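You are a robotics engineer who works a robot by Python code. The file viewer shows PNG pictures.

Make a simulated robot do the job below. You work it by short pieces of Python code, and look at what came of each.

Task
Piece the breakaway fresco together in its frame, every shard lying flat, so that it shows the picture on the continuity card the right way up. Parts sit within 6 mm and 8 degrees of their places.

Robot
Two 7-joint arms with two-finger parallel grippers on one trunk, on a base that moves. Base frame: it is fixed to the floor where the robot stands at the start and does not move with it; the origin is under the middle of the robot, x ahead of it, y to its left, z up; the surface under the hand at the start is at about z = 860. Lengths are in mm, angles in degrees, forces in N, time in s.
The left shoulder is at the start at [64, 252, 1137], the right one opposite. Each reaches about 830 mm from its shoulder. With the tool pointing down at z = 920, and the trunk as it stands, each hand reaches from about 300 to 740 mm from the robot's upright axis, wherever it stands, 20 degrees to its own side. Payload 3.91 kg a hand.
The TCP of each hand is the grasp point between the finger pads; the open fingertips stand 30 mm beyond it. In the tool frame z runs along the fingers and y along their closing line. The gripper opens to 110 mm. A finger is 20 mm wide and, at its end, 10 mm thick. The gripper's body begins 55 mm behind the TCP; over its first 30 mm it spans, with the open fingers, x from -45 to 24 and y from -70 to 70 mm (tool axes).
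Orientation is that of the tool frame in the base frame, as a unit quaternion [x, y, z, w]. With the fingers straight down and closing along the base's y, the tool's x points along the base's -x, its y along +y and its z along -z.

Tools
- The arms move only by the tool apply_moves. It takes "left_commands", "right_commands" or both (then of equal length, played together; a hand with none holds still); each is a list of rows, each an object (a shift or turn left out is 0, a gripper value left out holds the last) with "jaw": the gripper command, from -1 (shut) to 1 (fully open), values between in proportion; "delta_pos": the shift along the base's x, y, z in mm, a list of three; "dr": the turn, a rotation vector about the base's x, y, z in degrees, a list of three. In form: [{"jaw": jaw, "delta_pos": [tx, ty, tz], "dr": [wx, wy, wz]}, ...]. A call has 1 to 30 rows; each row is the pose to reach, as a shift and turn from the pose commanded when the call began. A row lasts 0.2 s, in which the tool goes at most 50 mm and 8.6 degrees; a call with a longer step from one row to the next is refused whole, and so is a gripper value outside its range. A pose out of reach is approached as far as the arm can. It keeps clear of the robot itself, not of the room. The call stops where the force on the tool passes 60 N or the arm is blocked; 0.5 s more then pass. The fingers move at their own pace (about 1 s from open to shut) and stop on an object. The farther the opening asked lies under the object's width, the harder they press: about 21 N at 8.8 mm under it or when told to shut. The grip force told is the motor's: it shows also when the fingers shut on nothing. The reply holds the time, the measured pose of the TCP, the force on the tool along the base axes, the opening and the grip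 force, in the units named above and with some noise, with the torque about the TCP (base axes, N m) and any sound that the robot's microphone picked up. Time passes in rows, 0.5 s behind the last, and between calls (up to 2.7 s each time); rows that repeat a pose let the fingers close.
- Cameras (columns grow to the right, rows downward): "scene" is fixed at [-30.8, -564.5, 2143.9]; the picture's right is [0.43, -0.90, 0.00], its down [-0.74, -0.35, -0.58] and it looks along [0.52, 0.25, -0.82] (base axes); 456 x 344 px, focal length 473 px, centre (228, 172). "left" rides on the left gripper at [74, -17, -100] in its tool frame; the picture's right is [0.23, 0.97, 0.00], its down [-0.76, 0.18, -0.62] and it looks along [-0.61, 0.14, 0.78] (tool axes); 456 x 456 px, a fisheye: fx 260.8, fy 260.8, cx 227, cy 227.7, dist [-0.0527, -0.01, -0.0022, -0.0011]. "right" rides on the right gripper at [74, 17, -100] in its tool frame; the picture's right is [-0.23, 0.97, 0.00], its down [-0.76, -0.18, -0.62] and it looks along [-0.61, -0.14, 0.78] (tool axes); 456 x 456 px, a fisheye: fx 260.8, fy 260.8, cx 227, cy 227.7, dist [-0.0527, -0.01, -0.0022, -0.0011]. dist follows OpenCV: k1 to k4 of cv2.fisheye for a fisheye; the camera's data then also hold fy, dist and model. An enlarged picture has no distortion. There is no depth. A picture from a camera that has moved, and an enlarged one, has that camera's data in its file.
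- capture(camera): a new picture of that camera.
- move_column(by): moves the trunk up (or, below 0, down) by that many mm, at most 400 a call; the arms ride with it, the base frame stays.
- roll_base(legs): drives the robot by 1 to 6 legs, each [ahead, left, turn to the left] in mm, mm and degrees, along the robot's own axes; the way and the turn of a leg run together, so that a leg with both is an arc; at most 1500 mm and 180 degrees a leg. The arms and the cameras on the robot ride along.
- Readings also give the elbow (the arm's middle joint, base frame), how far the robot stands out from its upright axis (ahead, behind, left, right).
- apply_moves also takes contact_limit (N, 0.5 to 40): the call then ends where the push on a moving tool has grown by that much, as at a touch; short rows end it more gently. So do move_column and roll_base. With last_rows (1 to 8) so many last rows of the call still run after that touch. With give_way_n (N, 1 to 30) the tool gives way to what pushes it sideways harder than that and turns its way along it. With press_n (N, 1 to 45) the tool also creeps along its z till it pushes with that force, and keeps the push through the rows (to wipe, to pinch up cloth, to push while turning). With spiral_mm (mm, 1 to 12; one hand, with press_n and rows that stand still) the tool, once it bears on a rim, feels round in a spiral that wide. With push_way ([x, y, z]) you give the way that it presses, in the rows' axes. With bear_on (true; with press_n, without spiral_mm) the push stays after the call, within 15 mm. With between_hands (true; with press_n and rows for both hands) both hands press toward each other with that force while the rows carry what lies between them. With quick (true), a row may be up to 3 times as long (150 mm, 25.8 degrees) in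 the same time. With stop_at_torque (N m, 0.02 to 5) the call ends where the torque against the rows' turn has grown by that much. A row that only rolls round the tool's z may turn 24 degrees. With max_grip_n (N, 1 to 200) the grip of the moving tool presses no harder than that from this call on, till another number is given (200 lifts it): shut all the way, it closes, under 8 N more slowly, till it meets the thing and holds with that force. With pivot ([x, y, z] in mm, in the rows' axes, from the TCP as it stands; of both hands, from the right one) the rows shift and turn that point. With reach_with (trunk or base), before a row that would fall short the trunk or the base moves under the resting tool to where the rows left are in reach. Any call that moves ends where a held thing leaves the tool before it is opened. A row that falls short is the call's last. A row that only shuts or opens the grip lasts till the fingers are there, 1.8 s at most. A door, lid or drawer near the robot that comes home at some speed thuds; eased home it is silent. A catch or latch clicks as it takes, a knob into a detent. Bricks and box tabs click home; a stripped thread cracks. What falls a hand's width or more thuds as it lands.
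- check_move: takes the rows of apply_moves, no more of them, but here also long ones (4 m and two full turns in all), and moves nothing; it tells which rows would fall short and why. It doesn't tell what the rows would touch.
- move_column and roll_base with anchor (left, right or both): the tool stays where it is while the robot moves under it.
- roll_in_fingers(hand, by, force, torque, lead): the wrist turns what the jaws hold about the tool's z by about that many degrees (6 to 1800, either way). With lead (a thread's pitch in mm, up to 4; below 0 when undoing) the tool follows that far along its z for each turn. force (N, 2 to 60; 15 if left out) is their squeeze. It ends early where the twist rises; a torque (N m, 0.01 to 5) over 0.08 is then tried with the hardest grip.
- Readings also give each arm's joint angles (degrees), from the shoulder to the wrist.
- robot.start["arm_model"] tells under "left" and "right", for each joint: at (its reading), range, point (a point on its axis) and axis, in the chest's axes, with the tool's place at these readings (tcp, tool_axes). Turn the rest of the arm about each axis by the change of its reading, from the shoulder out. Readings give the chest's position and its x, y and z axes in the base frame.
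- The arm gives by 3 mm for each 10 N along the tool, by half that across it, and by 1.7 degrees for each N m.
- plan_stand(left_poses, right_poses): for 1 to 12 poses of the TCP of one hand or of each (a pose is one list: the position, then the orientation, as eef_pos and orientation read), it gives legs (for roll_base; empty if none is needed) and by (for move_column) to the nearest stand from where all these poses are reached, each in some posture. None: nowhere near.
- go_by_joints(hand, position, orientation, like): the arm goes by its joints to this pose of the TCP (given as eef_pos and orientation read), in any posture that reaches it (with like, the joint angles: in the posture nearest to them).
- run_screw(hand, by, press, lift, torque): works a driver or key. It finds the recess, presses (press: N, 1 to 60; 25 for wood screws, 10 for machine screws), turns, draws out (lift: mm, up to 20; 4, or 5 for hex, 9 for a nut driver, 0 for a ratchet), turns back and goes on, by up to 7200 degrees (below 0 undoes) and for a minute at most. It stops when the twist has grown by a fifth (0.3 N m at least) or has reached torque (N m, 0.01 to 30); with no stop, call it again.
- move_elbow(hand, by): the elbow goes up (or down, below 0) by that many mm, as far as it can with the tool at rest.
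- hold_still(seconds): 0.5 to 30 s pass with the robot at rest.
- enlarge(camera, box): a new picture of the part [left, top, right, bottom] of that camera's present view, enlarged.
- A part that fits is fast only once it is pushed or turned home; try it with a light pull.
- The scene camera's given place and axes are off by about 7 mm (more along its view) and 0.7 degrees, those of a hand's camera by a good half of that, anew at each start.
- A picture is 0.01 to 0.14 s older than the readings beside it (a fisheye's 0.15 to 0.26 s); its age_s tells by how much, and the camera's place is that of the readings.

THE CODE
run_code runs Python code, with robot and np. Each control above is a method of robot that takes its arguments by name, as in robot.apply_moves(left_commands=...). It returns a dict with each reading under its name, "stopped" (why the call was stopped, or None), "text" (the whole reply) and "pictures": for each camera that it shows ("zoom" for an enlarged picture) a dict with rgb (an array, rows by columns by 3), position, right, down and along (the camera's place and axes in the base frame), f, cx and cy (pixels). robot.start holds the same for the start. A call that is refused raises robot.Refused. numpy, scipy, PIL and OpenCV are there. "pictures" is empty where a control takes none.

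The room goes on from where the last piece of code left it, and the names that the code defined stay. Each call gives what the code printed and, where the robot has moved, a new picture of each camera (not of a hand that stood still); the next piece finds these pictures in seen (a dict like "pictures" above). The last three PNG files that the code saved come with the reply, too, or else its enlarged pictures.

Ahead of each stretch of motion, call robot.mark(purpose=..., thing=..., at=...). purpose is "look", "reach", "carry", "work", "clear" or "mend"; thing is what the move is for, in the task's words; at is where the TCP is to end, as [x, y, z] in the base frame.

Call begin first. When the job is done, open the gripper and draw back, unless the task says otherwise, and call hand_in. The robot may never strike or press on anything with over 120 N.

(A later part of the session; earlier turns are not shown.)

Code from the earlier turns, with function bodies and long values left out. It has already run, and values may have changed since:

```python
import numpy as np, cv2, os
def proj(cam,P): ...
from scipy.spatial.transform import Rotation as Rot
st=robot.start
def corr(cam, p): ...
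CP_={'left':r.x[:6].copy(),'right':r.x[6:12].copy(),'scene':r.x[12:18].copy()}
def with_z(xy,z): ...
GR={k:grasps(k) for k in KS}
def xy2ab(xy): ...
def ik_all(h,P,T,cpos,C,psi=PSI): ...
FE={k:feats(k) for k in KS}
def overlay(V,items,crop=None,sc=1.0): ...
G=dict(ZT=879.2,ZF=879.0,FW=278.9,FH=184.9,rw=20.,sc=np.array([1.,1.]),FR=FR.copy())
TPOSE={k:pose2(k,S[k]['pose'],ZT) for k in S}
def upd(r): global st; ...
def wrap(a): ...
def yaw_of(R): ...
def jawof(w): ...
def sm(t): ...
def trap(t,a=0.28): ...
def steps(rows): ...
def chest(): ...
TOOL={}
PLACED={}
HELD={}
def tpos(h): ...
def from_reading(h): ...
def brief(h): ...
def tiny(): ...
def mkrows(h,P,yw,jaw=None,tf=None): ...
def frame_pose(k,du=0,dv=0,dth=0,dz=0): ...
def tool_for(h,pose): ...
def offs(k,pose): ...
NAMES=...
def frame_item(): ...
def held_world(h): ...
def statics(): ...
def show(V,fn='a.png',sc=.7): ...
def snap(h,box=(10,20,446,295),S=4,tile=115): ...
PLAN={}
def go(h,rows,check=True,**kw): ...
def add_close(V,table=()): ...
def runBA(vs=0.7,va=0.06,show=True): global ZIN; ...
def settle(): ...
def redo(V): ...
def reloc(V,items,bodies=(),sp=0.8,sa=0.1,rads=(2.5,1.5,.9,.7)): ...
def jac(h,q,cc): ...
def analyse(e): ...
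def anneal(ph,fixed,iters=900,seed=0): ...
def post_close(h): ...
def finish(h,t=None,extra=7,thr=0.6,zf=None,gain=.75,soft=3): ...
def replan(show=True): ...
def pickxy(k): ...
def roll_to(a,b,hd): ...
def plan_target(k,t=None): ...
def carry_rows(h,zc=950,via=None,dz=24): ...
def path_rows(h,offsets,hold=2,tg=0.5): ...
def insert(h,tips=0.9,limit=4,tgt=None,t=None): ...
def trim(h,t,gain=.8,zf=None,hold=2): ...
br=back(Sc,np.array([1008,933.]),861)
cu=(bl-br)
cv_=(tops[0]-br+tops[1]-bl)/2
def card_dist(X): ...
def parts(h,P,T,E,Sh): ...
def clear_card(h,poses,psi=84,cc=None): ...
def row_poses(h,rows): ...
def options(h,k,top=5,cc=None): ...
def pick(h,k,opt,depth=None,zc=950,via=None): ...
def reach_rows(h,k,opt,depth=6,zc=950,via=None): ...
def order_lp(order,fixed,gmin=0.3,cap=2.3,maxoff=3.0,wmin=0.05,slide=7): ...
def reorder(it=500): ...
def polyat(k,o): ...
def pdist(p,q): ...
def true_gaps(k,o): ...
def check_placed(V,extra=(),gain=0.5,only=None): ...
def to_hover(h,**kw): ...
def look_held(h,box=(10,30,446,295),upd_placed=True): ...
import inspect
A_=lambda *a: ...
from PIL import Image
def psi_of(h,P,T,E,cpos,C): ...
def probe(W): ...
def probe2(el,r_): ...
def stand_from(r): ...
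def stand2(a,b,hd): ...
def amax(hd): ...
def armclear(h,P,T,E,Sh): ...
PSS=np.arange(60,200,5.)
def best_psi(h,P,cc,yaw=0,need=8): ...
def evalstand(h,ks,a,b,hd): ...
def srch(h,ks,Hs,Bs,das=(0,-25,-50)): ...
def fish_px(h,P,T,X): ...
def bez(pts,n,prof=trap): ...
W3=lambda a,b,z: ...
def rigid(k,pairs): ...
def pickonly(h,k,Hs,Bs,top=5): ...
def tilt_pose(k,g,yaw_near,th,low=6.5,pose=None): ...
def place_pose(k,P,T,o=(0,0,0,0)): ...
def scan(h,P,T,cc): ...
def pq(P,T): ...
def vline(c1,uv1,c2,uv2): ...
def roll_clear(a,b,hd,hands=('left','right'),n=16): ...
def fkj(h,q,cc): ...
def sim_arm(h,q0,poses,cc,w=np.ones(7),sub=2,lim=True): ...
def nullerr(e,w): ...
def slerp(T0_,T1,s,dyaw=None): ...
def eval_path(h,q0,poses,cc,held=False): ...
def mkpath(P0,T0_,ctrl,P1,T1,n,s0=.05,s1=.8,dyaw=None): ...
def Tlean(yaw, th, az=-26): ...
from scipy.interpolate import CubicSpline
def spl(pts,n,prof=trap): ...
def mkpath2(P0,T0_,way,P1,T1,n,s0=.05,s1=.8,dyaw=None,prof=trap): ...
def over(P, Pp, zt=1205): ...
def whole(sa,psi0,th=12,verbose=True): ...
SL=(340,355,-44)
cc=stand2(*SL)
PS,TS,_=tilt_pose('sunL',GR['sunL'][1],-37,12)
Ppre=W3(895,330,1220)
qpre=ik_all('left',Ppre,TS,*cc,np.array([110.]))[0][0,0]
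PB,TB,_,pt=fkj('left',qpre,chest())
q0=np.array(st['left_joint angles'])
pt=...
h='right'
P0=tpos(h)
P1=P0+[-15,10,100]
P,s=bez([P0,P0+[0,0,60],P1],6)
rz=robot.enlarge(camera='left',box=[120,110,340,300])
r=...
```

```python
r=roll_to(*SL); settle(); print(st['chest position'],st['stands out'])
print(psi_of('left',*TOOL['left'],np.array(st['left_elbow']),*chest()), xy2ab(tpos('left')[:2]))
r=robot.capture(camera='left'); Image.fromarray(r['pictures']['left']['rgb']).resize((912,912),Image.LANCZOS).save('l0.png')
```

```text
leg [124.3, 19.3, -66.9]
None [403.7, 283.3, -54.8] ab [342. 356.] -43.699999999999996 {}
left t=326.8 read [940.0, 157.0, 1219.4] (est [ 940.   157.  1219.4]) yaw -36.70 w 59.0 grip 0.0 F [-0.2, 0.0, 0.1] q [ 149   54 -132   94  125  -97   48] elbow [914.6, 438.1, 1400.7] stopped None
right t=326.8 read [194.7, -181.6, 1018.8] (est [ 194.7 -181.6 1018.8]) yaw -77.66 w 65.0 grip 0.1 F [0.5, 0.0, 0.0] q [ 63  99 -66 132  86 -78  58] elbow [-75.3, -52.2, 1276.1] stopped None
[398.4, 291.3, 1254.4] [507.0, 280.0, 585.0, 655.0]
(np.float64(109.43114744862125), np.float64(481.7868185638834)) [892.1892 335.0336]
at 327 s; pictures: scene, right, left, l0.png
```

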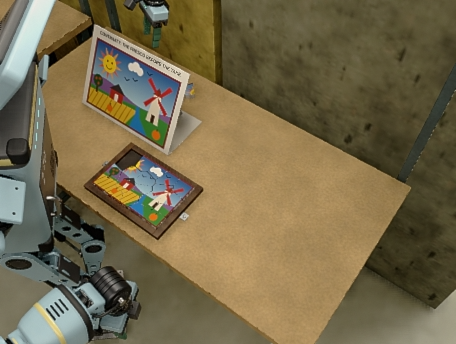

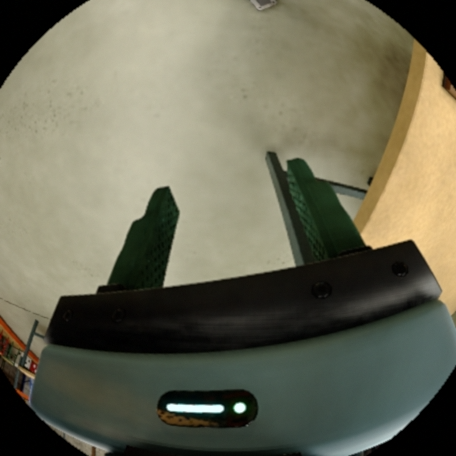

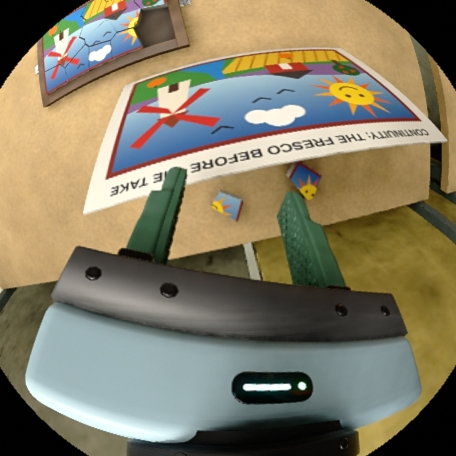

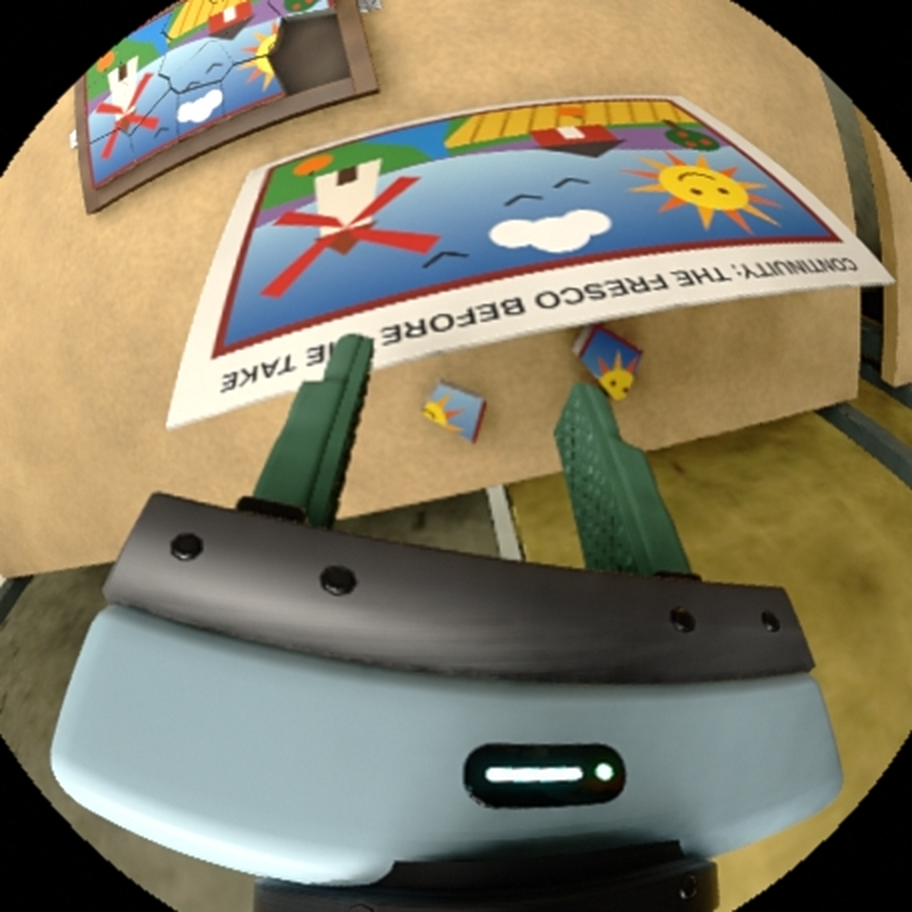

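```python
V=snap('left',(20,0,456,260)); VL0=V
print('CP',np.round(CP_['left'],3),np.round(CP_['right'],3))
items=[(*frame_item()[:2],.6,'F')]+[(FE[j],p,.4,j) for j,p in PLACED.items()]+[(FE[j],TPOSE[j],.5,j) for j in ('sunL','TL')]
x=reloc(V,items,statics(),sp=1.5,sa=.3)
cardpoly=np.array([br,br+cu,br+cu+cv_,br+cv_])
im=overlay(V,[(FE[k]['poly'],TPOSE[k],(0,255,0)) for k in ('sunL','TL')],sc=1)
for P in cardpoly:
    u=proj(V,P[None])[0]; cv2.circle(im,tuple(np.round(u).astype(int)),4,(255,0,0),1)
pts=np.linspace(cardpoly[2],cardpoly[3],40); cv2.polylines(im,[np.round(proj(V,pts)).astype(np.int32)],False,(255,0,0),1)
print(im.shape); Image.fromarray(im).save('a.png')
zs=corr(robot.enlarge(camera='scene',box=[70,0,220,160])['pictures']['zoom'],CP_['scene']); im=cv2.resize(zs['rgb'],None,fx=2,fy=2,interpolation=cv2.INTER_CUBIC)
cv2.polylines(im,[np.round(proj(zs,cardpoly)*2+.5).astype(np.int32)],True,(255,0,0),1); Image.fromarray(im).save('b.png')
```

```text
CP [-5.474 -0.63  -4.345  0.321  0.167 -0.288] [-0.763  1.043  5.205  0.028 -0.318  0.368]
reloc [-1.11 -0.66  0.45  0.12 -0.02  0.07] sd [0.23 0.23 0.07 0.03 0.02 0.01] ['F:502/0.28', 'BR:406/0.23', 'edgeR:309/0.20', 'base:458/0.19', 'sunT:481/0.13', 'cloud:361/0.10', 'tree:171/0.09', 'river:259/0.23', 'field:500/0.17', 'house:356/0.13', 'roof:566/0.13', 'hill:297/0.23', 'birds:336/0.15', 'bird1:400/0.17', 'mill:478/0.13', 'bladeR:426/0.15', 'TR:455/0.14', 'sunL:458/0.10', 'TL:554/0.08'] | tool [ 938.94  156.65 1219.84] vs est [-1.06 -0.35  0.44] [ 0.07 -0.14 -0.19]
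(1040, 1744, 3)
at 327 s; pictures: a.png, b.png
```

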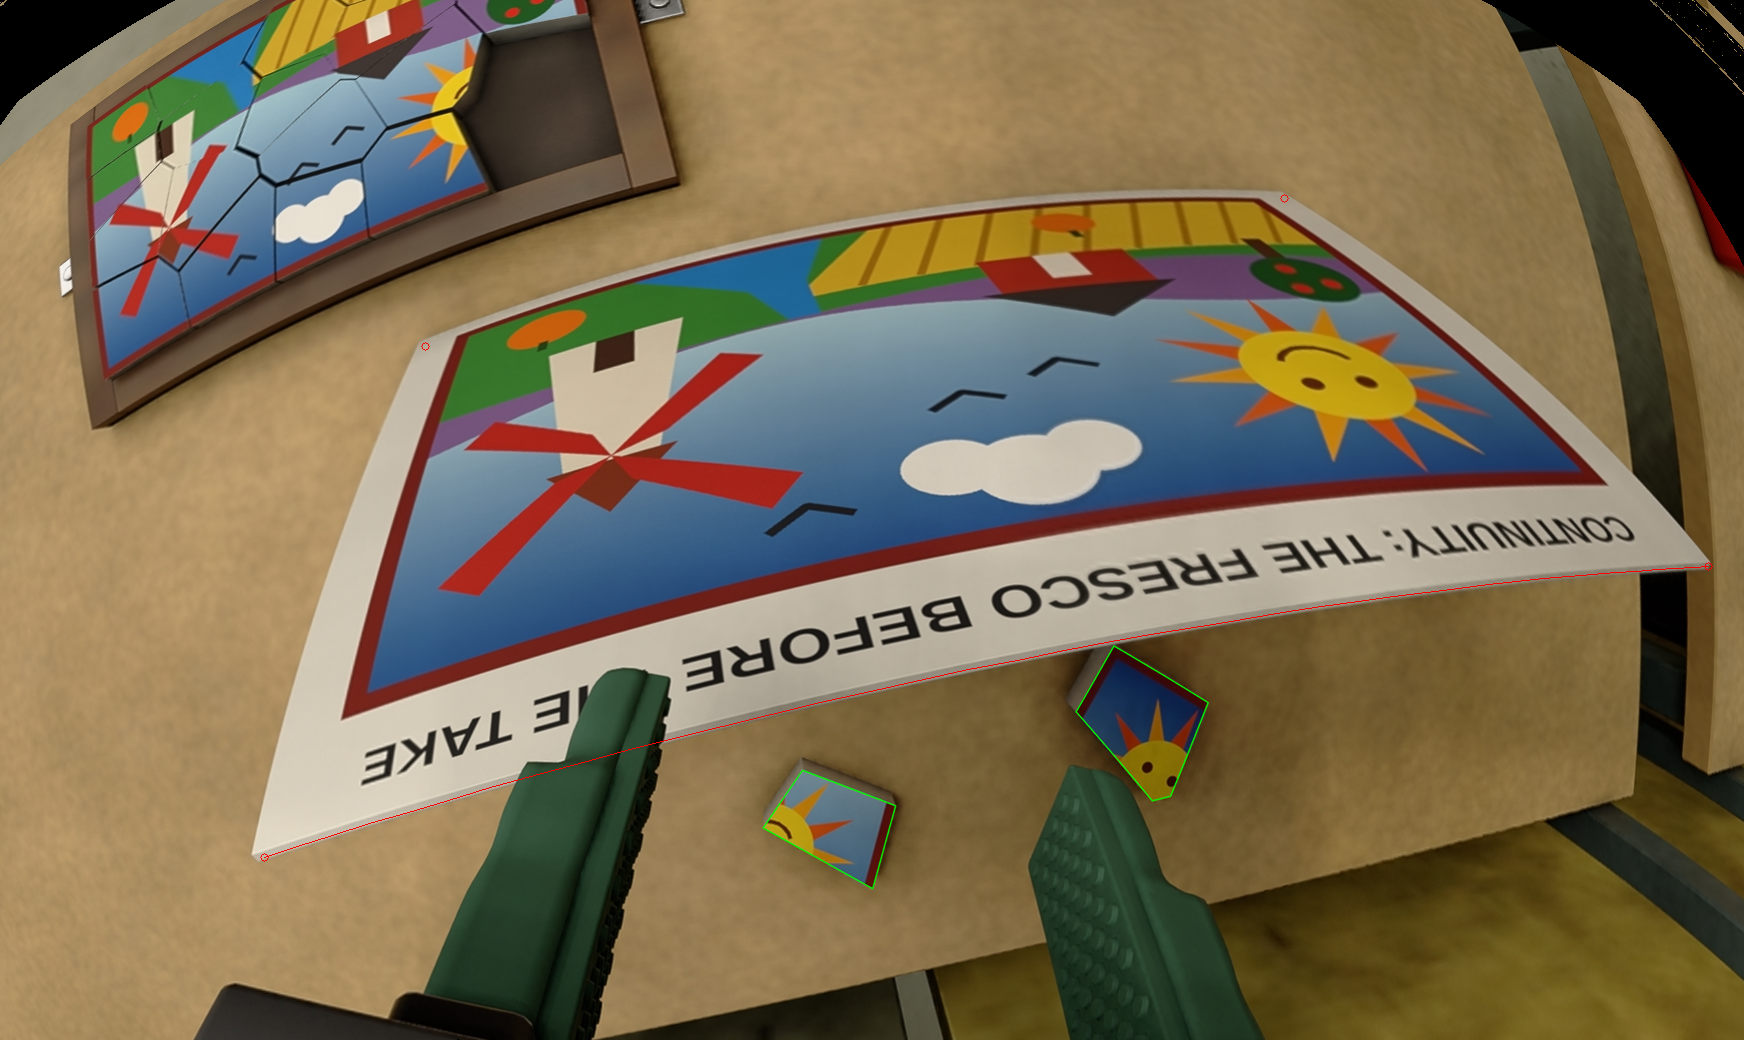

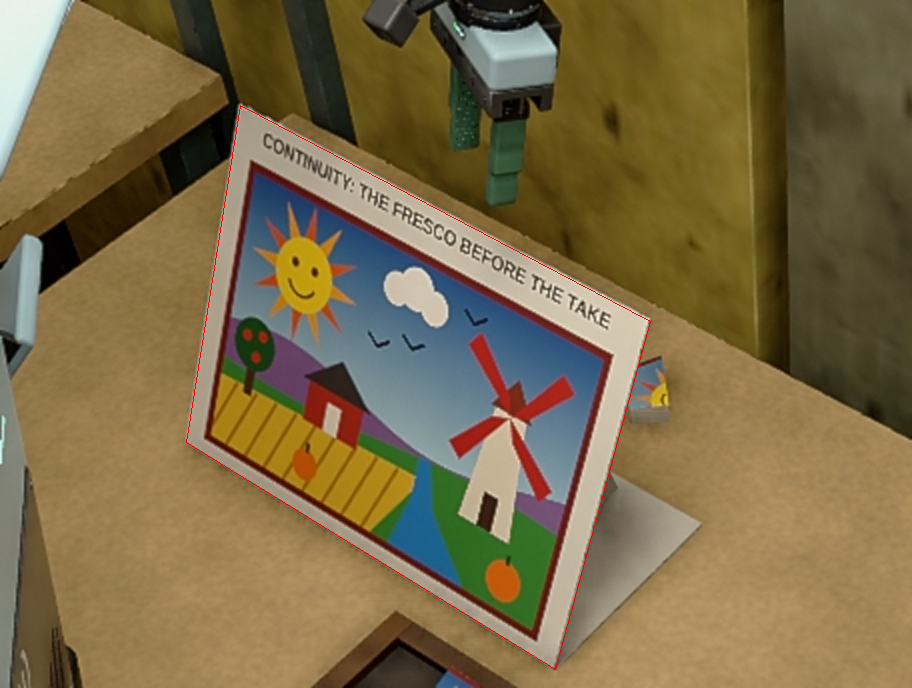

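```python
def tipdepth(h):
    R,t=HELD[h][1]; w=st[h+'_width']/2
    return float(-min(((np.array([x,y,30.])-t)@R)[2] for x in (-10,10) for y in (-w-5,w+5)))
exec(inspect.getsource(insert).replace("depth=30-HELD[h][1][1][2]","depth=tipdepth(h)").replace('def insert(','def insertT('),globals())
exec(inspect.getsource(post_close).replace("3.8<30-ih[1][2]<7.4","5<tipdepth(h)<8.5").replace('def post_close(','def post_closeT('),globals())
def rows_of(h,poses,jaw=None,hold=1):
    rows=[]
    for i,(P,T) in enumerate(list(poses)+[poses[-1]]*hold):
        r_=dict(delta_pos=np.round(P-TOOL[h][0],2).tolist(),dr=Rot.from_matrix(T@TOOL[h][1].T).as_rotvec(degrees=True).round(3).tolist())
        if jaw is not None: r_['jaw']=jaw
        rows.append(r_)
    return rows
def shard_clear(k,ih,poses):
    p=FE[k]['poly']; e=np.vstack([np.linspace(p[i],p[(i+1)%len(p)],5) for i in range(len(p))]); X=np.vstack([with_z(e,0),with_z(e,-20)])@ih[0].T+ih[1]
    return round(min(card_dist(X@T.T+P).min() for P,T in poses))
def dense(h,poses,m=3):
    out=[]; prev=TOOL[h]
    for P,T in poses:
        fs=np.arange(1,m+1)/m; out+=list(zip([prev[0]+(P-prev[0])*f for f in fs],slerp(prev[1],T,fs))); prev=(P,T)
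    return out
def vet(h,poses):
    d=dense(h,poses); r=eval_path(h,st[h+'_joint angles'],d,chest())
    if h in HELD: r['cl']['shard']=shard_clear(*HELD[h],d)
    print('psi',r['psi'],r['q'].round().astype(int).tolist(),r['cl'],'margins',r['mg'],'err',r['err'],'steps',np.round(steps(rows_of(h,poses)),1)); return r
h='left'; k='sunL'; g=GR[k][1]; PS,TS,_=tilt_pose(k,g,-37,12); a,b=xy2ab(PS[:2]); print(a,b,PS[2])
Ph=W3(a+2,b,975)
poses=mkpath2(*TOOL[h],[W3(975,b+6,1190),W3(a+2,b,1080)],Ph,TS,13,.1,.6); r=vet(h,poses)
r=vet(h,poses+[(Ph+(PS-Ph)*f,TS) for f in (.3,.6,1)])
print(robot.check_move(left_commands=rows_of(h,poses+[(PS,TS)]))['text'])
```

```text
1025.9290315200133 315.1275838178643 904.8715108801972
psi 126 [109, 42, -133, 56, 124, -77, 21] {'fing': 43, 'body': 91, 'cam': 41, 'wrist': 94, 'arm': 69} margins [22, 65, 14, 50, 39, 18, 124] err 0.0 steps [34.3  0.1]
psi 129 [100, 39, -132, 49, 125, -71, 18] {'fing': 43, 'body': 91, 'cam': 41, 'wrist': 88, 'arm': 29} margins [22, 62, 14, 47, 39, 18, 124] err 0.0 steps [34.3  0.1]
every row is in reach
at 327 s; pictures: scene
```

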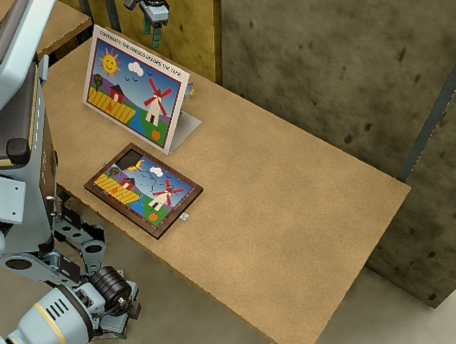

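```python
def arm_now(h):
    cp,Cc=chest(); Sh=cp+Cc@[20,252*(1 if h=='left' else -1),0]; E=np.array(st[h+'_elbow'])
    print('psi %.1f'%psi_of(h,*TOOL[h],E,cp,Cc)[0],'arm clear %.0f'%armclear(h,*TOOL[h],E,Sh))
robot.mark(purpose='reach',thing=NAMES[k],at=PS.round(1).tolist())
r=go(h,rows_of(h,poses,jawof(g['w']+14))); assert not r['stopped']; settle(); arm_now(h)
V=snap(h,(10,30,446,295))
x=reloc(V,[(FE[j],TPOSE[j],.6,j) for j in ('sunL','TL')],[],sp=1.0,sa=.1)
r=vet(h,[(TOOL[h][0]+(PS-TOOL[h][0])*f,TS) for f in (.3,.6,1)])
tiny()
z=robot.enlarge(camera='scene',box=[90,0,230,120]); Image.fromarray(z['pictures']['zoom']['rgb']).save('b.png')
```

```text
left t=330.2 read [1071.3, 112.4, 973.4] (est [1069.4  111.3  975. ]) yaw -36.70 w 72.7 grip 0.1 F [0.6, -0.7, -0.1] q [ 104   44 -121   55  114  -81   24] elbow [938.0, 331.3, 1258.9] stopped None
psi 116.6 arm clear 62
reloc [ 0.51  0.44 -0.16  0.04 -0.02 -0.06] sd [0.33 0.32 0.24 0.08 0.09 0.03] ['sunL:450/0.06', 'TL:584/0.07'] | tool [1069.9   111.78  974.85] vs est [ 0.54  0.45 -0.15] [ 0.22 -0.19 -0.12]
psi 120 [96, 41, -121, 49, 116, -75, 21] {'fing': 133, 'body': 104, 'cam': 45, 'wrist': 88, 'arm': 22} margins [66, 64, 26, 47, 48, 35, 149] err 0.0 steps [28.   0.3]
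at 331 s; pictures: scene, left, n.png, b.png
```

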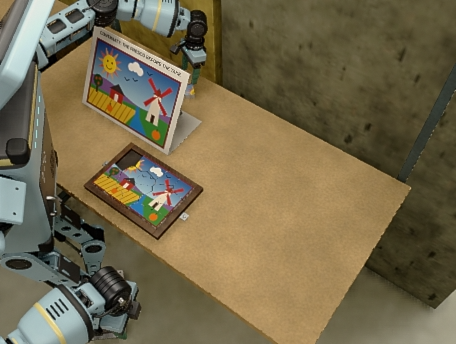

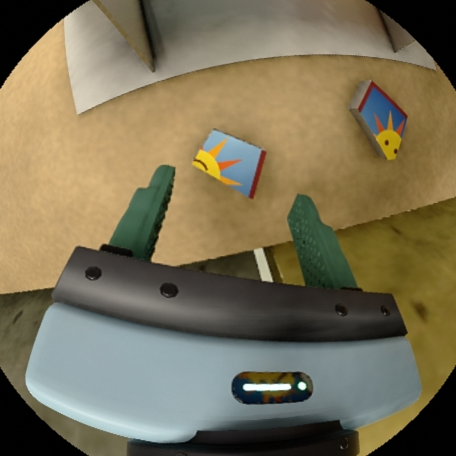

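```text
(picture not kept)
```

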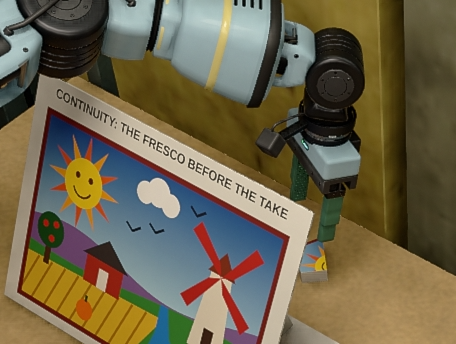

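```python
def arm_overlay(h,box,fn='b.png'):
    z=corr(robot.enlarge(camera='scene',box=box)['pictures']['zoom'],CP_['scene']); im=cv2.resize(z['rgb'],None,fx=2,fy=2,interpolation=cv2.INTER_CUBIC)
    P,T=TOOL[h]; W=P-190*T[:,2]; E=np.array(st[h+'_elbow']); u=(E-W)/np.linalg.norm(E-W); v=W-z['position']; n=np.cross(u,v); n/=np.linalg.norm(n); n*=-np.sign(n[2])
    pl=lambda X,c:cv2.polylines(im,[np.round(proj(z,np.array(X))*2+.5).astype(np.int32)],False,c,1)
    pl([P,W,E],(255,0,0))
    for r_,c in ((50,(0,255,0)),(65,(255,0,255))): pl([W+n*r_,E+n*r_],c)
    for s_ in (50,100,150,200): pl([W+u*s_,W+u*s_+n*65],(255,255,0))
    pl([br+cv_,br+cv_+cu],(255,0,0))
    X=br+cv_+np.linspace(0,1,100)[:,None]*cu; dd=(X-W)-((X-W)@u)[:,None]*u; i=np.argmin(np.linalg.norm(dd,axis=1)); m=dd[i]/np.linalg.norm(dd[i])
    print('edge point at s=%.0f dist %.0f; angle between its direction and the silhouette normal %.0f'%((X[i]-W)@u,np.linalg.norm(dd[i]),np.degrees(np.arccos(m@n))))
    Image.fromarray(im).save(fn)
arm_overlay('left',[115,0,215,80]); 
```

```text
edge point at s=187 dist 108; angle between its direction and the silhouette normal 18
at 331 s; pictures: b.png
```

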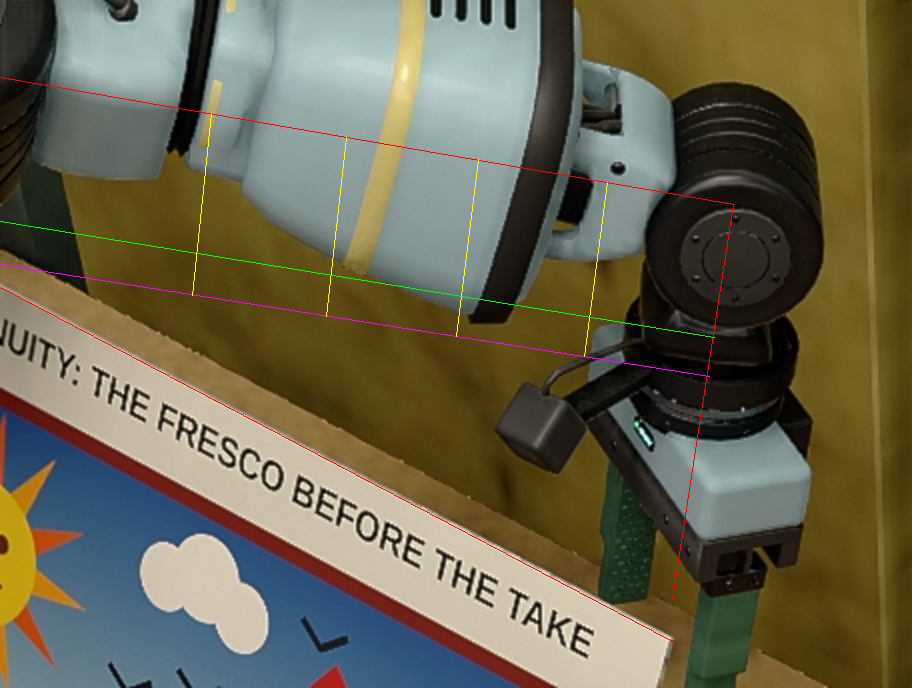

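```python
_s=np.arange(0,310,5.); _r=np.interp(_s,[0,40,72,78,95,100,125,150,185,210,265,309],[45,40,40,58,58,55,51,47,30,33,36,55])
EDGE=br+cv_+np.linspace(0,1,212)[:,None]*cu
def armclear(h,P,T,E,Sh):
    W=P-T[:,2]*190; u=(E-W)/np.linalg.norm(E-W); D=EDGE-W; s=D@u; rho=np.linalg.norm(D-s[:,None]*u,axis=1)
    f=np.hypot(s[:,None]-_s,np.maximum(rho[:,None]-_r,0)).min()-2
    return min(f,(card_dist(np.linspace(E,Sh,6))-60).min())
PT,TT,_=tilt_pose('TL',GR['TL'][0],-40,12)
for nm,P,T in (('sunL',PS,TS),('TL',PT,TT)):
    q,m,cl=scan('left',P,T,chest()); print(nm,[(int(p),round(c),round(q_[2])) for p,c,q_ in zip(PSS,cl,q) if 105<=p<=140])
r_=ik_all(h,*TOOL[h],*chest(),np.array([116.6,125,128,131])); print(r_[1][:,2].round(1),r_[0][0].round())
```

```text
sunL [(105, 11, -102), (110, 17, -108), (115, 23, -115), (120, 27, -121), (125, 32, -127), (130, 33, -133), (135, 34, -138), (140, 35, -144)]
TL [(105, 15, -98), (110, 19, -108), (115, 22, -118), (120, 25, -128), (125, 28, -136), (130, 32, -144), (135, 35, -150), (140, 38, -156)]
[1257.7 1272.9 1277.9 1282.8] [[ 104.   44. -121.   55.  114.  -81.   24.]
 [ 109.   42. -131.   55.  122.  -77.   22.]
 [ 110.   41. -135.   55.  125.  -76.   21.]
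 [ 111.   40. -138.   55.  128.  -75.   20.]]
at 331 s; pictures: none, as the robot has not moved
```

```python
h='left'; k='sunL'; g=GR[k][1]; PS,TS,_=tilt_pose(k,g,-37,12); P0,T0_=TOOL[h]
PLAN[h]=dict(k=k,g=g,d=wrap(G['FR'][0]-yaw_of(TPOSE[k][0])),depth=6.5,blk=['roof'])
fs=np.array([.08,.28,.54,.77,.92,.985,1]); ss=np.minimum(1,fs*1.6)
poses=[(np.r_[P0[:2]+(PS-P0)[:2]*s_,P0[2]+(PS-P0)[2]*f],T) for f,s_,T in zip(fs,ss,slerp(T0_,TS,ss))]
robot.mark(purpose='reach',thing=NAMES[k],at=PS.round(1).tolist())
r=go(h,rows_of(h,poses)); assert not r['stopped']; arm_now(h)
go(h,[dict(jaw=-1.,delta_pos=[0,0,0],dr=[0,0,0])]*4,check=False,max_grip_n=12); arm_now(h)
V=post_closeT(h); print('tip depth',tipdepth(h)); tiny(); show(V,sc=.6); arm_overlay('left',[115,0,215,100])
```

```text
left t=332.4 read [1067.5, 112.1, 904.2] (est [1067.4  111.7  904.9]) yaw -36.80 w 72.7 grip 0.1 F [0.0, 0.0, 0.8] q [  96   41 -121   49  116  -75   20] elbow [929.9, 312.5, 1217.4] stopped None
psi 120.2 arm clear 27
left t=334.2 read [1067.9, 111.2, 904.6] (est [1067.4  111.7  904.9]) yaw -36.80 w 57.8 grip 11.9 F [-0.08, 0.05, 0.12] q [  96   41 -121   49  116  -75   20] elbow [928.1, 313.8, 1214.7] stopped None
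psi 118.6 arm clear 25
reloc [-0.3   0.21  0.1   0.01  0.01  0.02] sd [0.28 0.37 0.37 0.06 0.06 0.07] ['TL:432/0.06'] | tool [1067.1   111.97  905.07] vs est [-0.3   0.25  0.2 ] [-0.15  0.31 -0.15]
held sunL z -0.15 [ 0.05 -0.05  0.01] moved [-0.71  0.09] -0.24 n 447 mad 0.056 inl 1.00 in tool: centre [4.02 3.58] depth 3.50 tilt [12.1  -0.22] w 57.8 of 58.5
   outline {0: 0.01, 2: 0.06, 3: 0.01, 4: -0.02}
tip depth 6.493148235489796
edge point at s=204 dist 59; angle between its direction and the silhouette normal 15
at 334 s; pictures: scene, left, n.png, a.png, b.png
```

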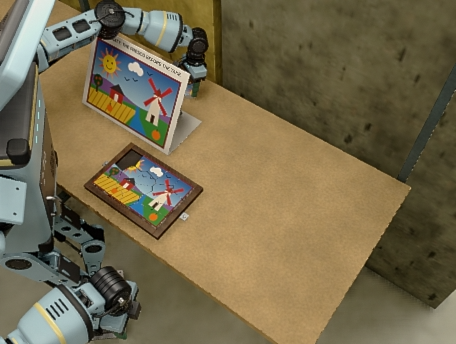

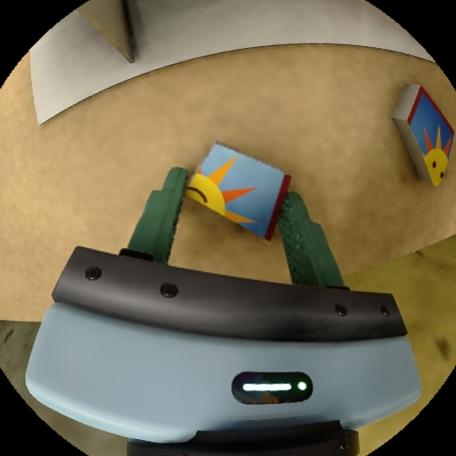

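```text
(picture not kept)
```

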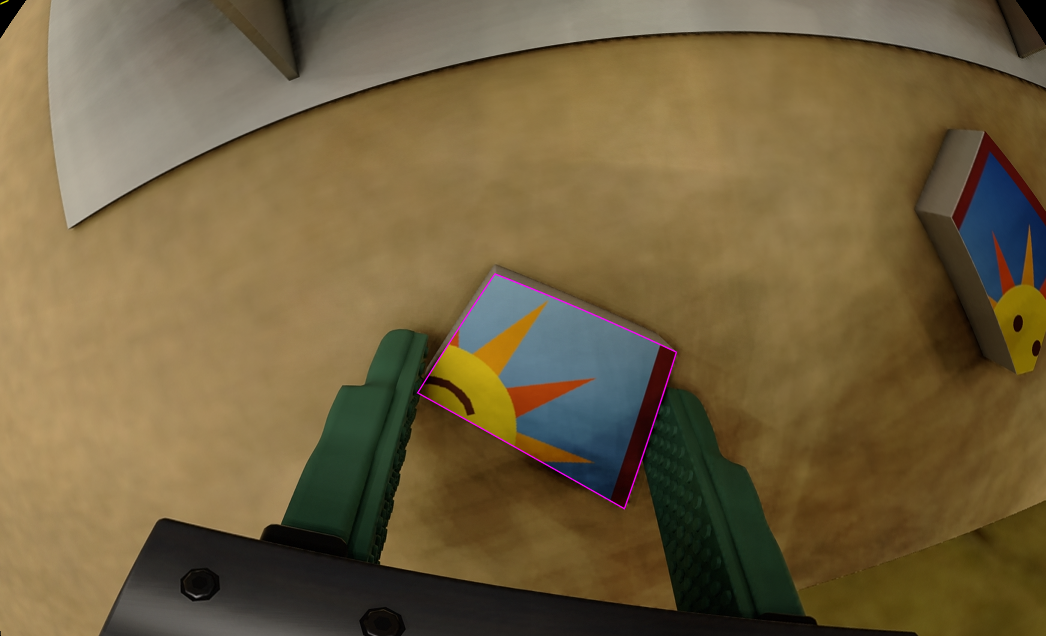

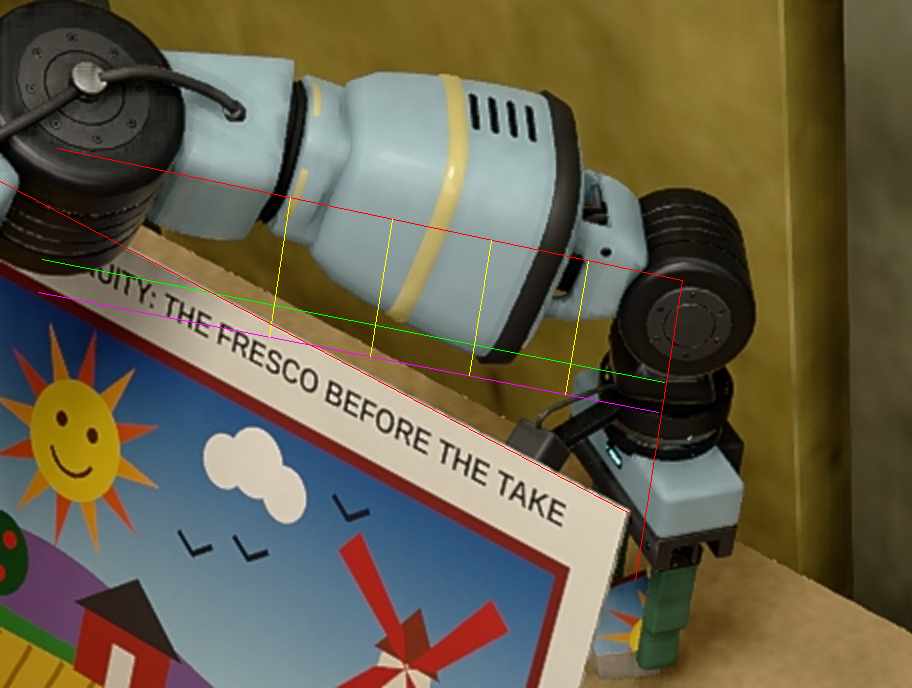

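```python
t,e,e2,_=plan_target(k); Pp,Tp=tool_for(h,frame_pose(k,*e,24)); P0,T0_=TOOL[h]
def over(P,Pp,zt=1212):
    a,b=xy2ab(P[:2]); pa,pb=xy2ab(Pp[:2]); bb=lambda f:b+(pb-b)*f
    return [W3(a+1,b,P[2]+55),W3(a+3,b,1060),W3(a-22,bb(.05),zt-40),W3(895,bb(.25),zt+3),W3(780,bb(.55),zt-28),W3(pa+35,bb(.9),1075),Pp+[0,0,45]]
poses=mkpath2(P0,T0_,over(P0,Pp),Pp,Tp,28,.5,.92,prof=lambda t:trap(t,.2)); r=vet(h,poses)
for P,T in poses: print(xy2ab(P[:2]).round().astype(int).tolist(),round(P[2]),end='; ')
print(); print(robot.check_move(left_commands=rows_of(h,poses))['text'])
```

```text
room sunL 2.2 TL 2.1
target [-0. -0. -0.] {'wall-1+0': [0.62, 0.62], 'tree': [1.51, 1.57], 'roof': [1.66, 2.01]} | past shards at [-0.01  2.5   0.01] gap 2.55 | past wall at [1.28 2.   0.01] wall 1.90 shards 1.15
psi 120 [114, 34, -133, 131, 85, -47, 135] {'fing': 44, 'body': 89, 'cam': 40, 'wrist': 88, 'arm': 29, 'shard': 39} margins [31, 57, 14, 9, 40, 13, 37] err 0.0 steps [36.6  4.1]
[1026, 315] 908; [1026, 315] 918; [1026, 315] 934; [1027, 315] 957; [1027, 315] 987; [1028, 315] 1022; [1029, 315] 1059; [1028, 315] 1096; [1022, 315] 1132; [1008, 314] 1165; [982, 312] 1191; [949, 309] 1206; [914, 306] 1214; [877, 303] 1215; [841, 299] 1209; [807, 296] 1197; [774, 292] 1181; [744, 288] 1160; [716, 284] 1137; [690, 281] 1111; [668, 278] 1082; [650, 276] 1051; [636, 274] 1018; [629, 274] 989; [627, 273] 966; [628, 273] 950; [628, 274] 940; [628, 274] 937; 
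every row is in reach
at 334 s; pictures: scene
```

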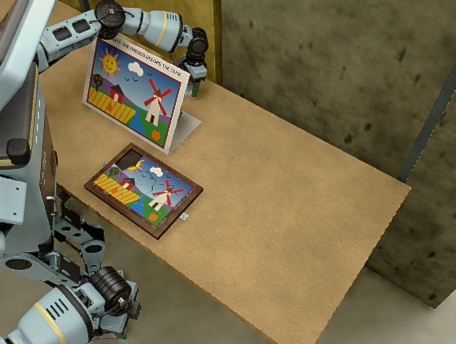

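```python
robot.mark(purpose='carry',thing=NAMES[k],at=tool_for(h,frame_pose(k))[0].round(1).tolist())
r=go(h,rows_of(h,poses,hold=2)); assert not r['stopped']; settle(); arm_now(h)
V=look_held(h); print('true gaps',true_gaps(k,offs(k,held_world(h))),'tip depth',tipdepth(h)); tiny(); show(V,sc=.7)
```

```text
left t=340.4 read [669.6, 147.5, 936.8] (est [669.2 147.5 937. ]) yaw -10.84 w 57.8 grip 11.8 F [0.3, -0.05, -0.22] q [ 106   39 -124  131   82  -56  134] elbow [929.6, 304.6, 1265.4] stopped None
psi 110.2 arm clear 85
slip [ 0.13 -0.04  0.01  0.   -0.01  0.01] n 377 mad 0.008 (free 0.008) in tool: centre [3.89 3.57] depth 3.53 tilt [12.1  -0.22]
reloc [ 0.04 -0.22 -0.13 -0.06 -0.05  0.06] sd [0.12 0.1  0.07 0.03 0.04 0.01] ['F:129/0.06', 'BR:160/0.09', 'edgeR:46/0.08', 'base:482/0.10', 'sunT:81/0.13', 'cloud:308/0.03', 'tree:533/0.08', 'BL:627/0.03', 'pump:109/0.04', 'river:131/0.10', 'field:324/0.06', 'house:536/0.06', 'roof:515/0.09', 'hill:291/0.07', 'birds:334/0.04', 'bird1:386/0.12', 'mill:382/0.07', 'bladeR:38/0.11', 'TR:19/0.07'] | tool [669.35 147.23 936.96] vs est [ 0.13 -0.27 -0.09] [-0.   -0.35  0.29]
OFFSET sunL [ 0.26  2.96  0.31 23.87] tilt [-0.36 -0.  ]
placed, changed: base [-1.2   0.77 -0.77] d[0.04 0.07 0.24]; river [ 0.24  2.06 -0.93] d[ 0.09 -0.15  0.27]
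true gaps {'tree': 4.36, 'roof': 2.53} tip depth 6.504047330483932
at 341 s; pictures: scene, left, n.png, a.png
```

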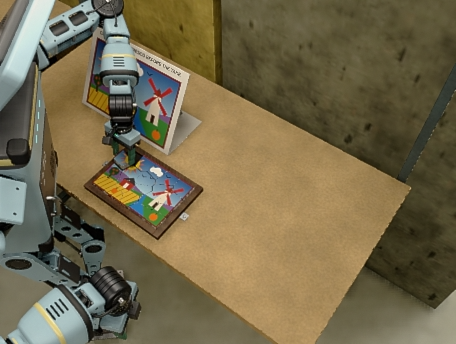

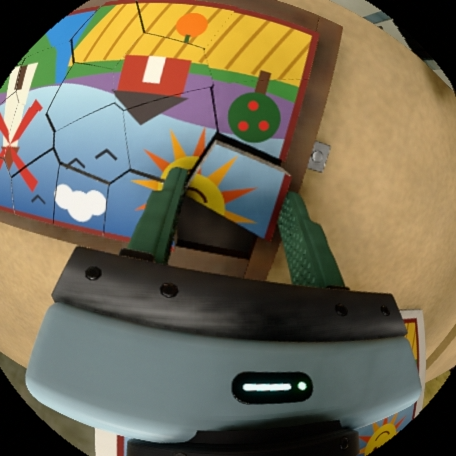

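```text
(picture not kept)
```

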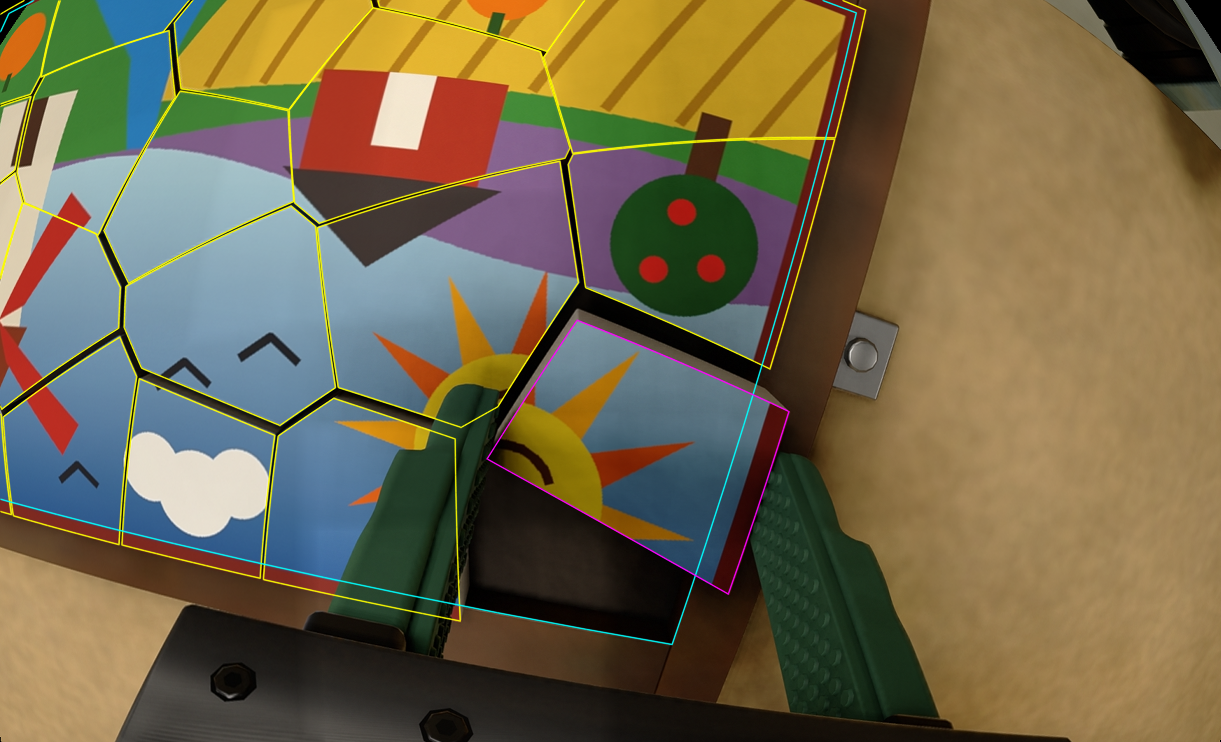

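```python
V=insertT('left',tgt=(A_(0.2,-0.6,0),A_(0.2,2.3,0),A_(1.15,1.4,0),True),tips=1.0)
print(true_gaps('sunL',offs('sunL',held_world('left')))); arm_now('left')
tiny()
```

```text
fingers over {'roof', 'sunT'} final dz 7.5
left t=343.6 read [666.7, 148.1, 920.2] (est [666.  147.9 920.5]) yaw -11.03 w 57.8 grip 12.5 F [-0.06, 0.26, -0.63] q [ 104   38 -125  130   79  -54  135] elbow [929.1, 299.6, 1251.8] stopped None
slip [ 0.   -0.01  0.01  0.   -0.01  0.  ] n 377 mad 0.009 (free 0.009) in tool: centre [3.88 3.56] depth 3.55 tilt [12.11 -0.22]
reloc [-0.24 -0.84 -0.04 -0.03 -0.1   0.03] sd [0.12 0.11 0.07 0.04 0.04 0.02] ['F:85/0.05', 'BR:72/0.19', 'base:416/0.09', 'sunT:63/0.13', 'cloud:212/0.03', 'tree:503/0.08', 'BL:602/0.03', 'pump:95/0.05', 'river:147/0.08', 'field:331/0.05', 'house:536/0.05', 'roof:440/0.08', 'hill:291/0.07', 'birds:334/0.05', 'bird1:286/0.10', 'mill:158/0.10'] | tool [665.95 147.06 920.6 ] vs est [-0.04 -0.87  0.05] [-0.16  0.09 -0.04]
OFFSET sunL [ 1.12 -0.41 -0.04  7.54] tilt [-0.09  0.15]
placed, changed: base [-1.2   0.78 -0.73] d[0.03 0.07 0.18]; river [ 0.25  2.04 -0.89] d[ 0.05 -0.11  0.2 ]; mill [ 0.19 -0.83 -0.11] d[-0.34 -0.22  0.15]
{'wall-1+0': [1.76, 1.73], 'tree': [1.32, 1.28], 'roof': [0.43, 0.79]} F [0.02, 0.14, -0.28]
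left cmd [ -3.4   0.7 -16.4] [-0.    0.18 -0.31] err [-0.04 -0.87  0.05 -0.16  0.09 -0.04] 
   dq read [-2.4 -0.9 -0.7 -1.3 -2.6  1.1  0.5] 
   dq err  [-0.02  0.01  0.06 -0.08 -0.01  0.13 -0.14] null [ 0.52 -0.28 -0.59  0.    0.13  0.52  0.12]
{'tree': 1.28, 'roof': 0.43}
psi 109.7 arm clear 71
at 344 s; pictures: scene, left, n.png
```

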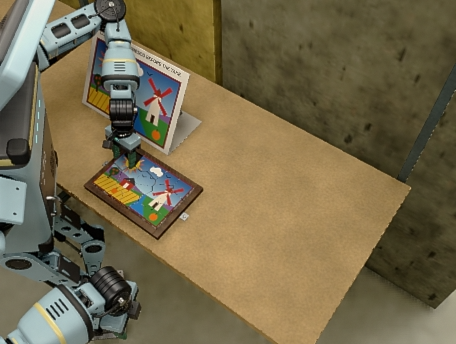

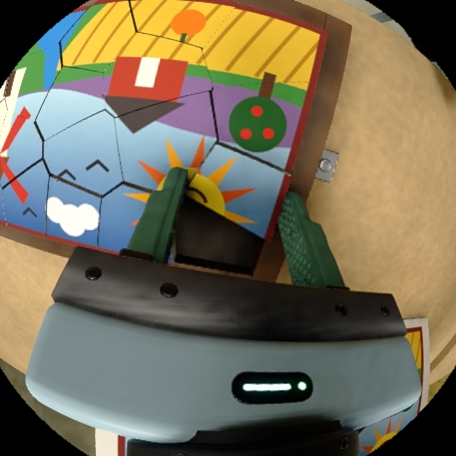

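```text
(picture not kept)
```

```python
V=finish('left',thr=.8)
replan(); tiny()
```

```text
cmd [ 0.03  0.66 -0.07] [0.05 0.03 0.02]
left t=346.0 read [666.1, 149.7, 920.5] (est [666.  147.7 920.5]) yaw -11.03 w 65.0 grip 0.1 F [0.0, 0.01, 0.02] q [ 104   38 -125  130   79  -54  135] elbow [929.4, 298.2, 1252.3] stopped None
expected [ 0.43 -0.55 -0.01]
reloc [0.28 0.28 0.04 0.05 0.02 0.17] sd [0.11 0.1  0.06 0.03 0.04 0.02] ['F:89/0.05', 'BR:66/0.14', 'base:407/0.07', 'sunT:52/0.14', 'cloud:204/0.04', 'tree:533/0.07', 'BL:592/0.03', 'pump:93/0.06', 'river:149/0.09', 'field:332/0.04', 'house:536/0.05', 'roof:438/0.08', 'hill:291/0.07', 'birds:334/0.04', 'bird1:279/0.07', 'mill:147/0.09'] | tool [666.19 148.26 920.56] vs est [0.2  0.55 0.03] [-0.03 -0.06 -0.02]
RESTS sunL [ 0.45  1.97 -1.79] mad 0.060 | free fit dz 0.21 tilt [-0.16  0.62]
placed, changed: mill [ 0.13 -0.87 -0.09] d[-0.27 -0.18  0.1 ]
{'wall-1+0': [1.94, 0.56], 'tree': [4.23, 2.73], 'roof': [1.33, 2.73]}
Traceback (most recent call last):
  File "code164", line 2, in <module>
    replan(); tiny()
    ~~~~~~^^
  File "code65", line 32, in replan
    if show: print('room',' '.join('%s %.1f'%(k,r['c'][k]) for k in rest))
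                          ~~~~~~~~^^^^^^^^^^^^^^^^^^^^^^^^^^^^^^^^^^^^^^^
  File "code65", line 32, in <genexpr>
    if show: print('room',' '.join('%s %.1f'%(k,r['c'][k]) for k in rest))
                                                ~^^^^^
TypeError: 'NoneType' object is not subscriptable
at 346 s; pictures: scene, left, 1769_zoom.png, 1770_zoom.png, 1771_zoom.png
```

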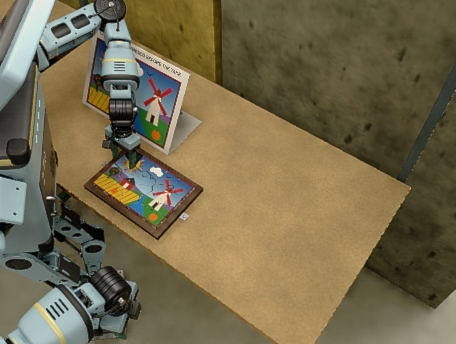

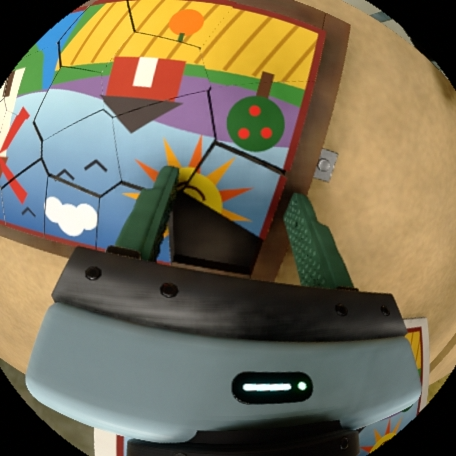

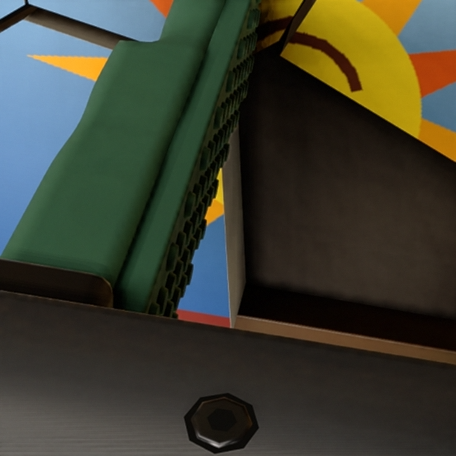

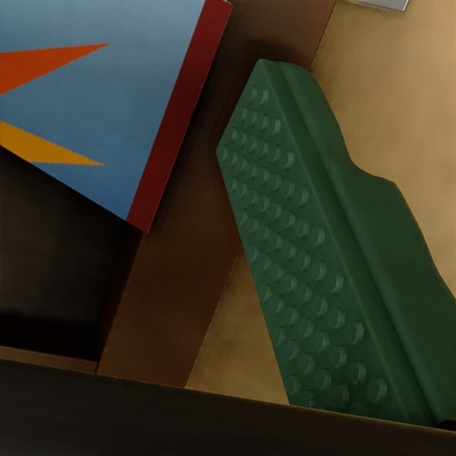

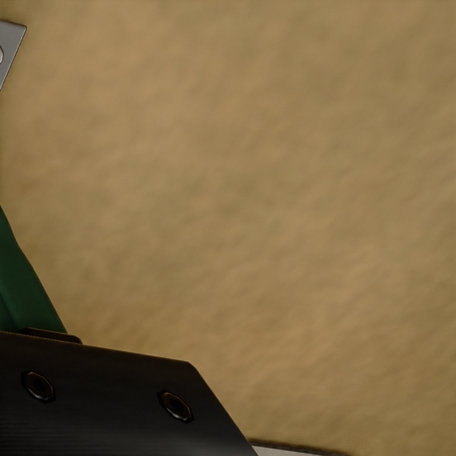

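```python
h='left'; k='TL'; g=GR[k][0]; PT,TT,_=tilt_pose(k,g,-40,12); a,b=xy2ab(PT[:2]); P0,T0_=TOOL[h]; print(a,b,PT[2])
Ph=W3(a+6,b-2,975); pa,pb=xy2ab(P0[:2]); bb=lambda f:pb+(b-pb)*f
way=[P0+[0,0,50],W3(pa+35,bb(.08),1075),W3(780,bb(.4),1176),W3(895,bb(.72),1204),W3(a-5,bb(.95),1165),W3(a+16,b-3,1060)]
poses=mkpath2(P0,T0_,way,Ph,TT,25,.1,.5,prof=lambda t:trap(t,.2)); r=vet(h,poses)
r=vet(h,poses+[(Ph+(PT-Ph)*f,TT) for f in (.3,.6,1)])
for P,T in poses: print(xy2ab(P[:2]).round().astype(int).tolist(),round(P[2]),end='; ')
print(); print(robot.check_move(left_commands=rows_of(h,poses+[(PT,TT)]))['text'])
print([round(clear_card(h,[p],115)['cam']) for p in poses[-9:]],[round(clear_card(h,[p],115)['fing']) for p in poses[8:20]])
```

```text
1012.1021383311274 468.29431322338064 904.8715108801972
psi 109 [108, 69, -119, 76, 102, -82, 19] {'fing': 34, 'body': 85, 'cam': 34, 'wrist': 84, 'arm': 55} margins [35, 61, 22, 8, 45, 3, 37] err 0.0 steps [39.7  5.4]
psi 116 [99, 66, -120, 72, 104, -73, 17] {'fing': 34, 'body': 85, 'cam': 34, 'wrist': 75, 'arm': 22} margins [35, 61, 22, 8, 45, 3, 37] err 0.0 steps [39.7  5.4]
[625, 274] 925; [624, 273] 936; [624, 273] 956; [627, 274] 984; [635, 278] 1019; [649, 284] 1055; [669, 294] 1088; [694, 306] 1116; [722, 320] 1140; [752, 336] 1161; [783, 353] 1178; [816, 372] 1191; [850, 391] 1200; [885, 409] 1204; [921, 425] 1203; [957, 440] 1196; [991, 453] 1180; [1016, 461] 1151; [1027, 465] 1113; [1029, 465] 1074; [1027, 465] 1038; [1023, 466] 1010; [1021, 466] 991; [1019, 466] 979; [1018, 466] 975; 
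every row is in reach
[149, 129, 100, 71, 49, 37, 34, 34, 35] [110, 90, 68, 47, 36, 39, 36, 39, 53, 68, 82, 92]
at 346 s; pictures: scene
```

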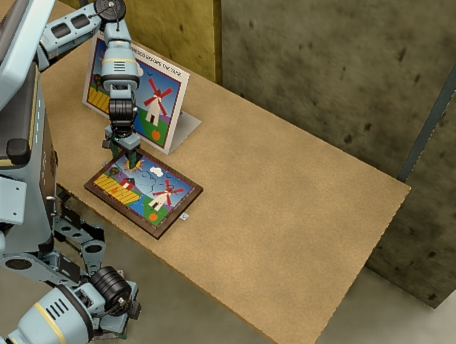

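```python
rows=rows_of(h,poses,jawof(g['w']+14))
for r_ in rows[:2]: r_.pop('jaw')
robot.mark(purpose='reach',thing=NAMES[k],at=PT.round(1).tolist())
r=go(h,rows); assert not r['stopped']; settle(); arm_now(h)
V=snap(h,(10,30,446,295))
x=reloc(V,[(FE['TL'],TPOSE['TL'],.6,'TL')],[],sp=1.0,sa=.1)
r=vet(h,[(TOOL[h][0]+(PT-TOOL[h][0])*f,TT) for f in (.3,.6,1)])
r_=ik_all(h,*TOOL[h],*chest(),np.array([105.,110,115,120,125])); print(r_[1][:,2].round(1),r_[0][0].round())
tiny()
```

```text
left t=351.2 read [1088.6, 261.9, 973.9] (est [1088.8  261.6  975. ]) yaw -40.02 w 77.7 grip 0.1 F [0.2, 0.9, -0.1] q [ 107   68 -118   75  102  -82   18] elbow [948.2, 471.9, 1256.4] stopped None
psi 108.3 arm clear 55
reloc [-0.34 -0.11 -0.62 -0.    0.02  0.  ] sd [0.35 0.35 0.39 0.09 0.09 0.09] ['TL:584/0.04'] | tool [1088.45  261.45  974.36] vs est [-0.38 -0.11 -0.64] [0.19 0.16 0.14]
psi 116 [99, 66, -119, 72, 104, -73, 17] {'fing': 122, 'body': 92, 'cam': 37, 'wrist': 75, 'arm': 22} margins [64, 79, 28, 69, 60, 34, 154] err 0.0 steps [27.9  0.3]
[1246.9 1260.9 1274.4 1287.5 1299.9] [[ 102.   69. -110.   75.  100.  -85.   19.]
 [ 109.   68. -121.   75.  104.  -82.   18.]
 [ 115.   66. -130.   75.  108.  -78.   17.]
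 [ 120.   64. -139.   75.  112.  -76.   16.]
 [ 124.   62. -147.   75.  116.  -73.   15.]]
at 352 s; pictures: scene, left, n.png
```

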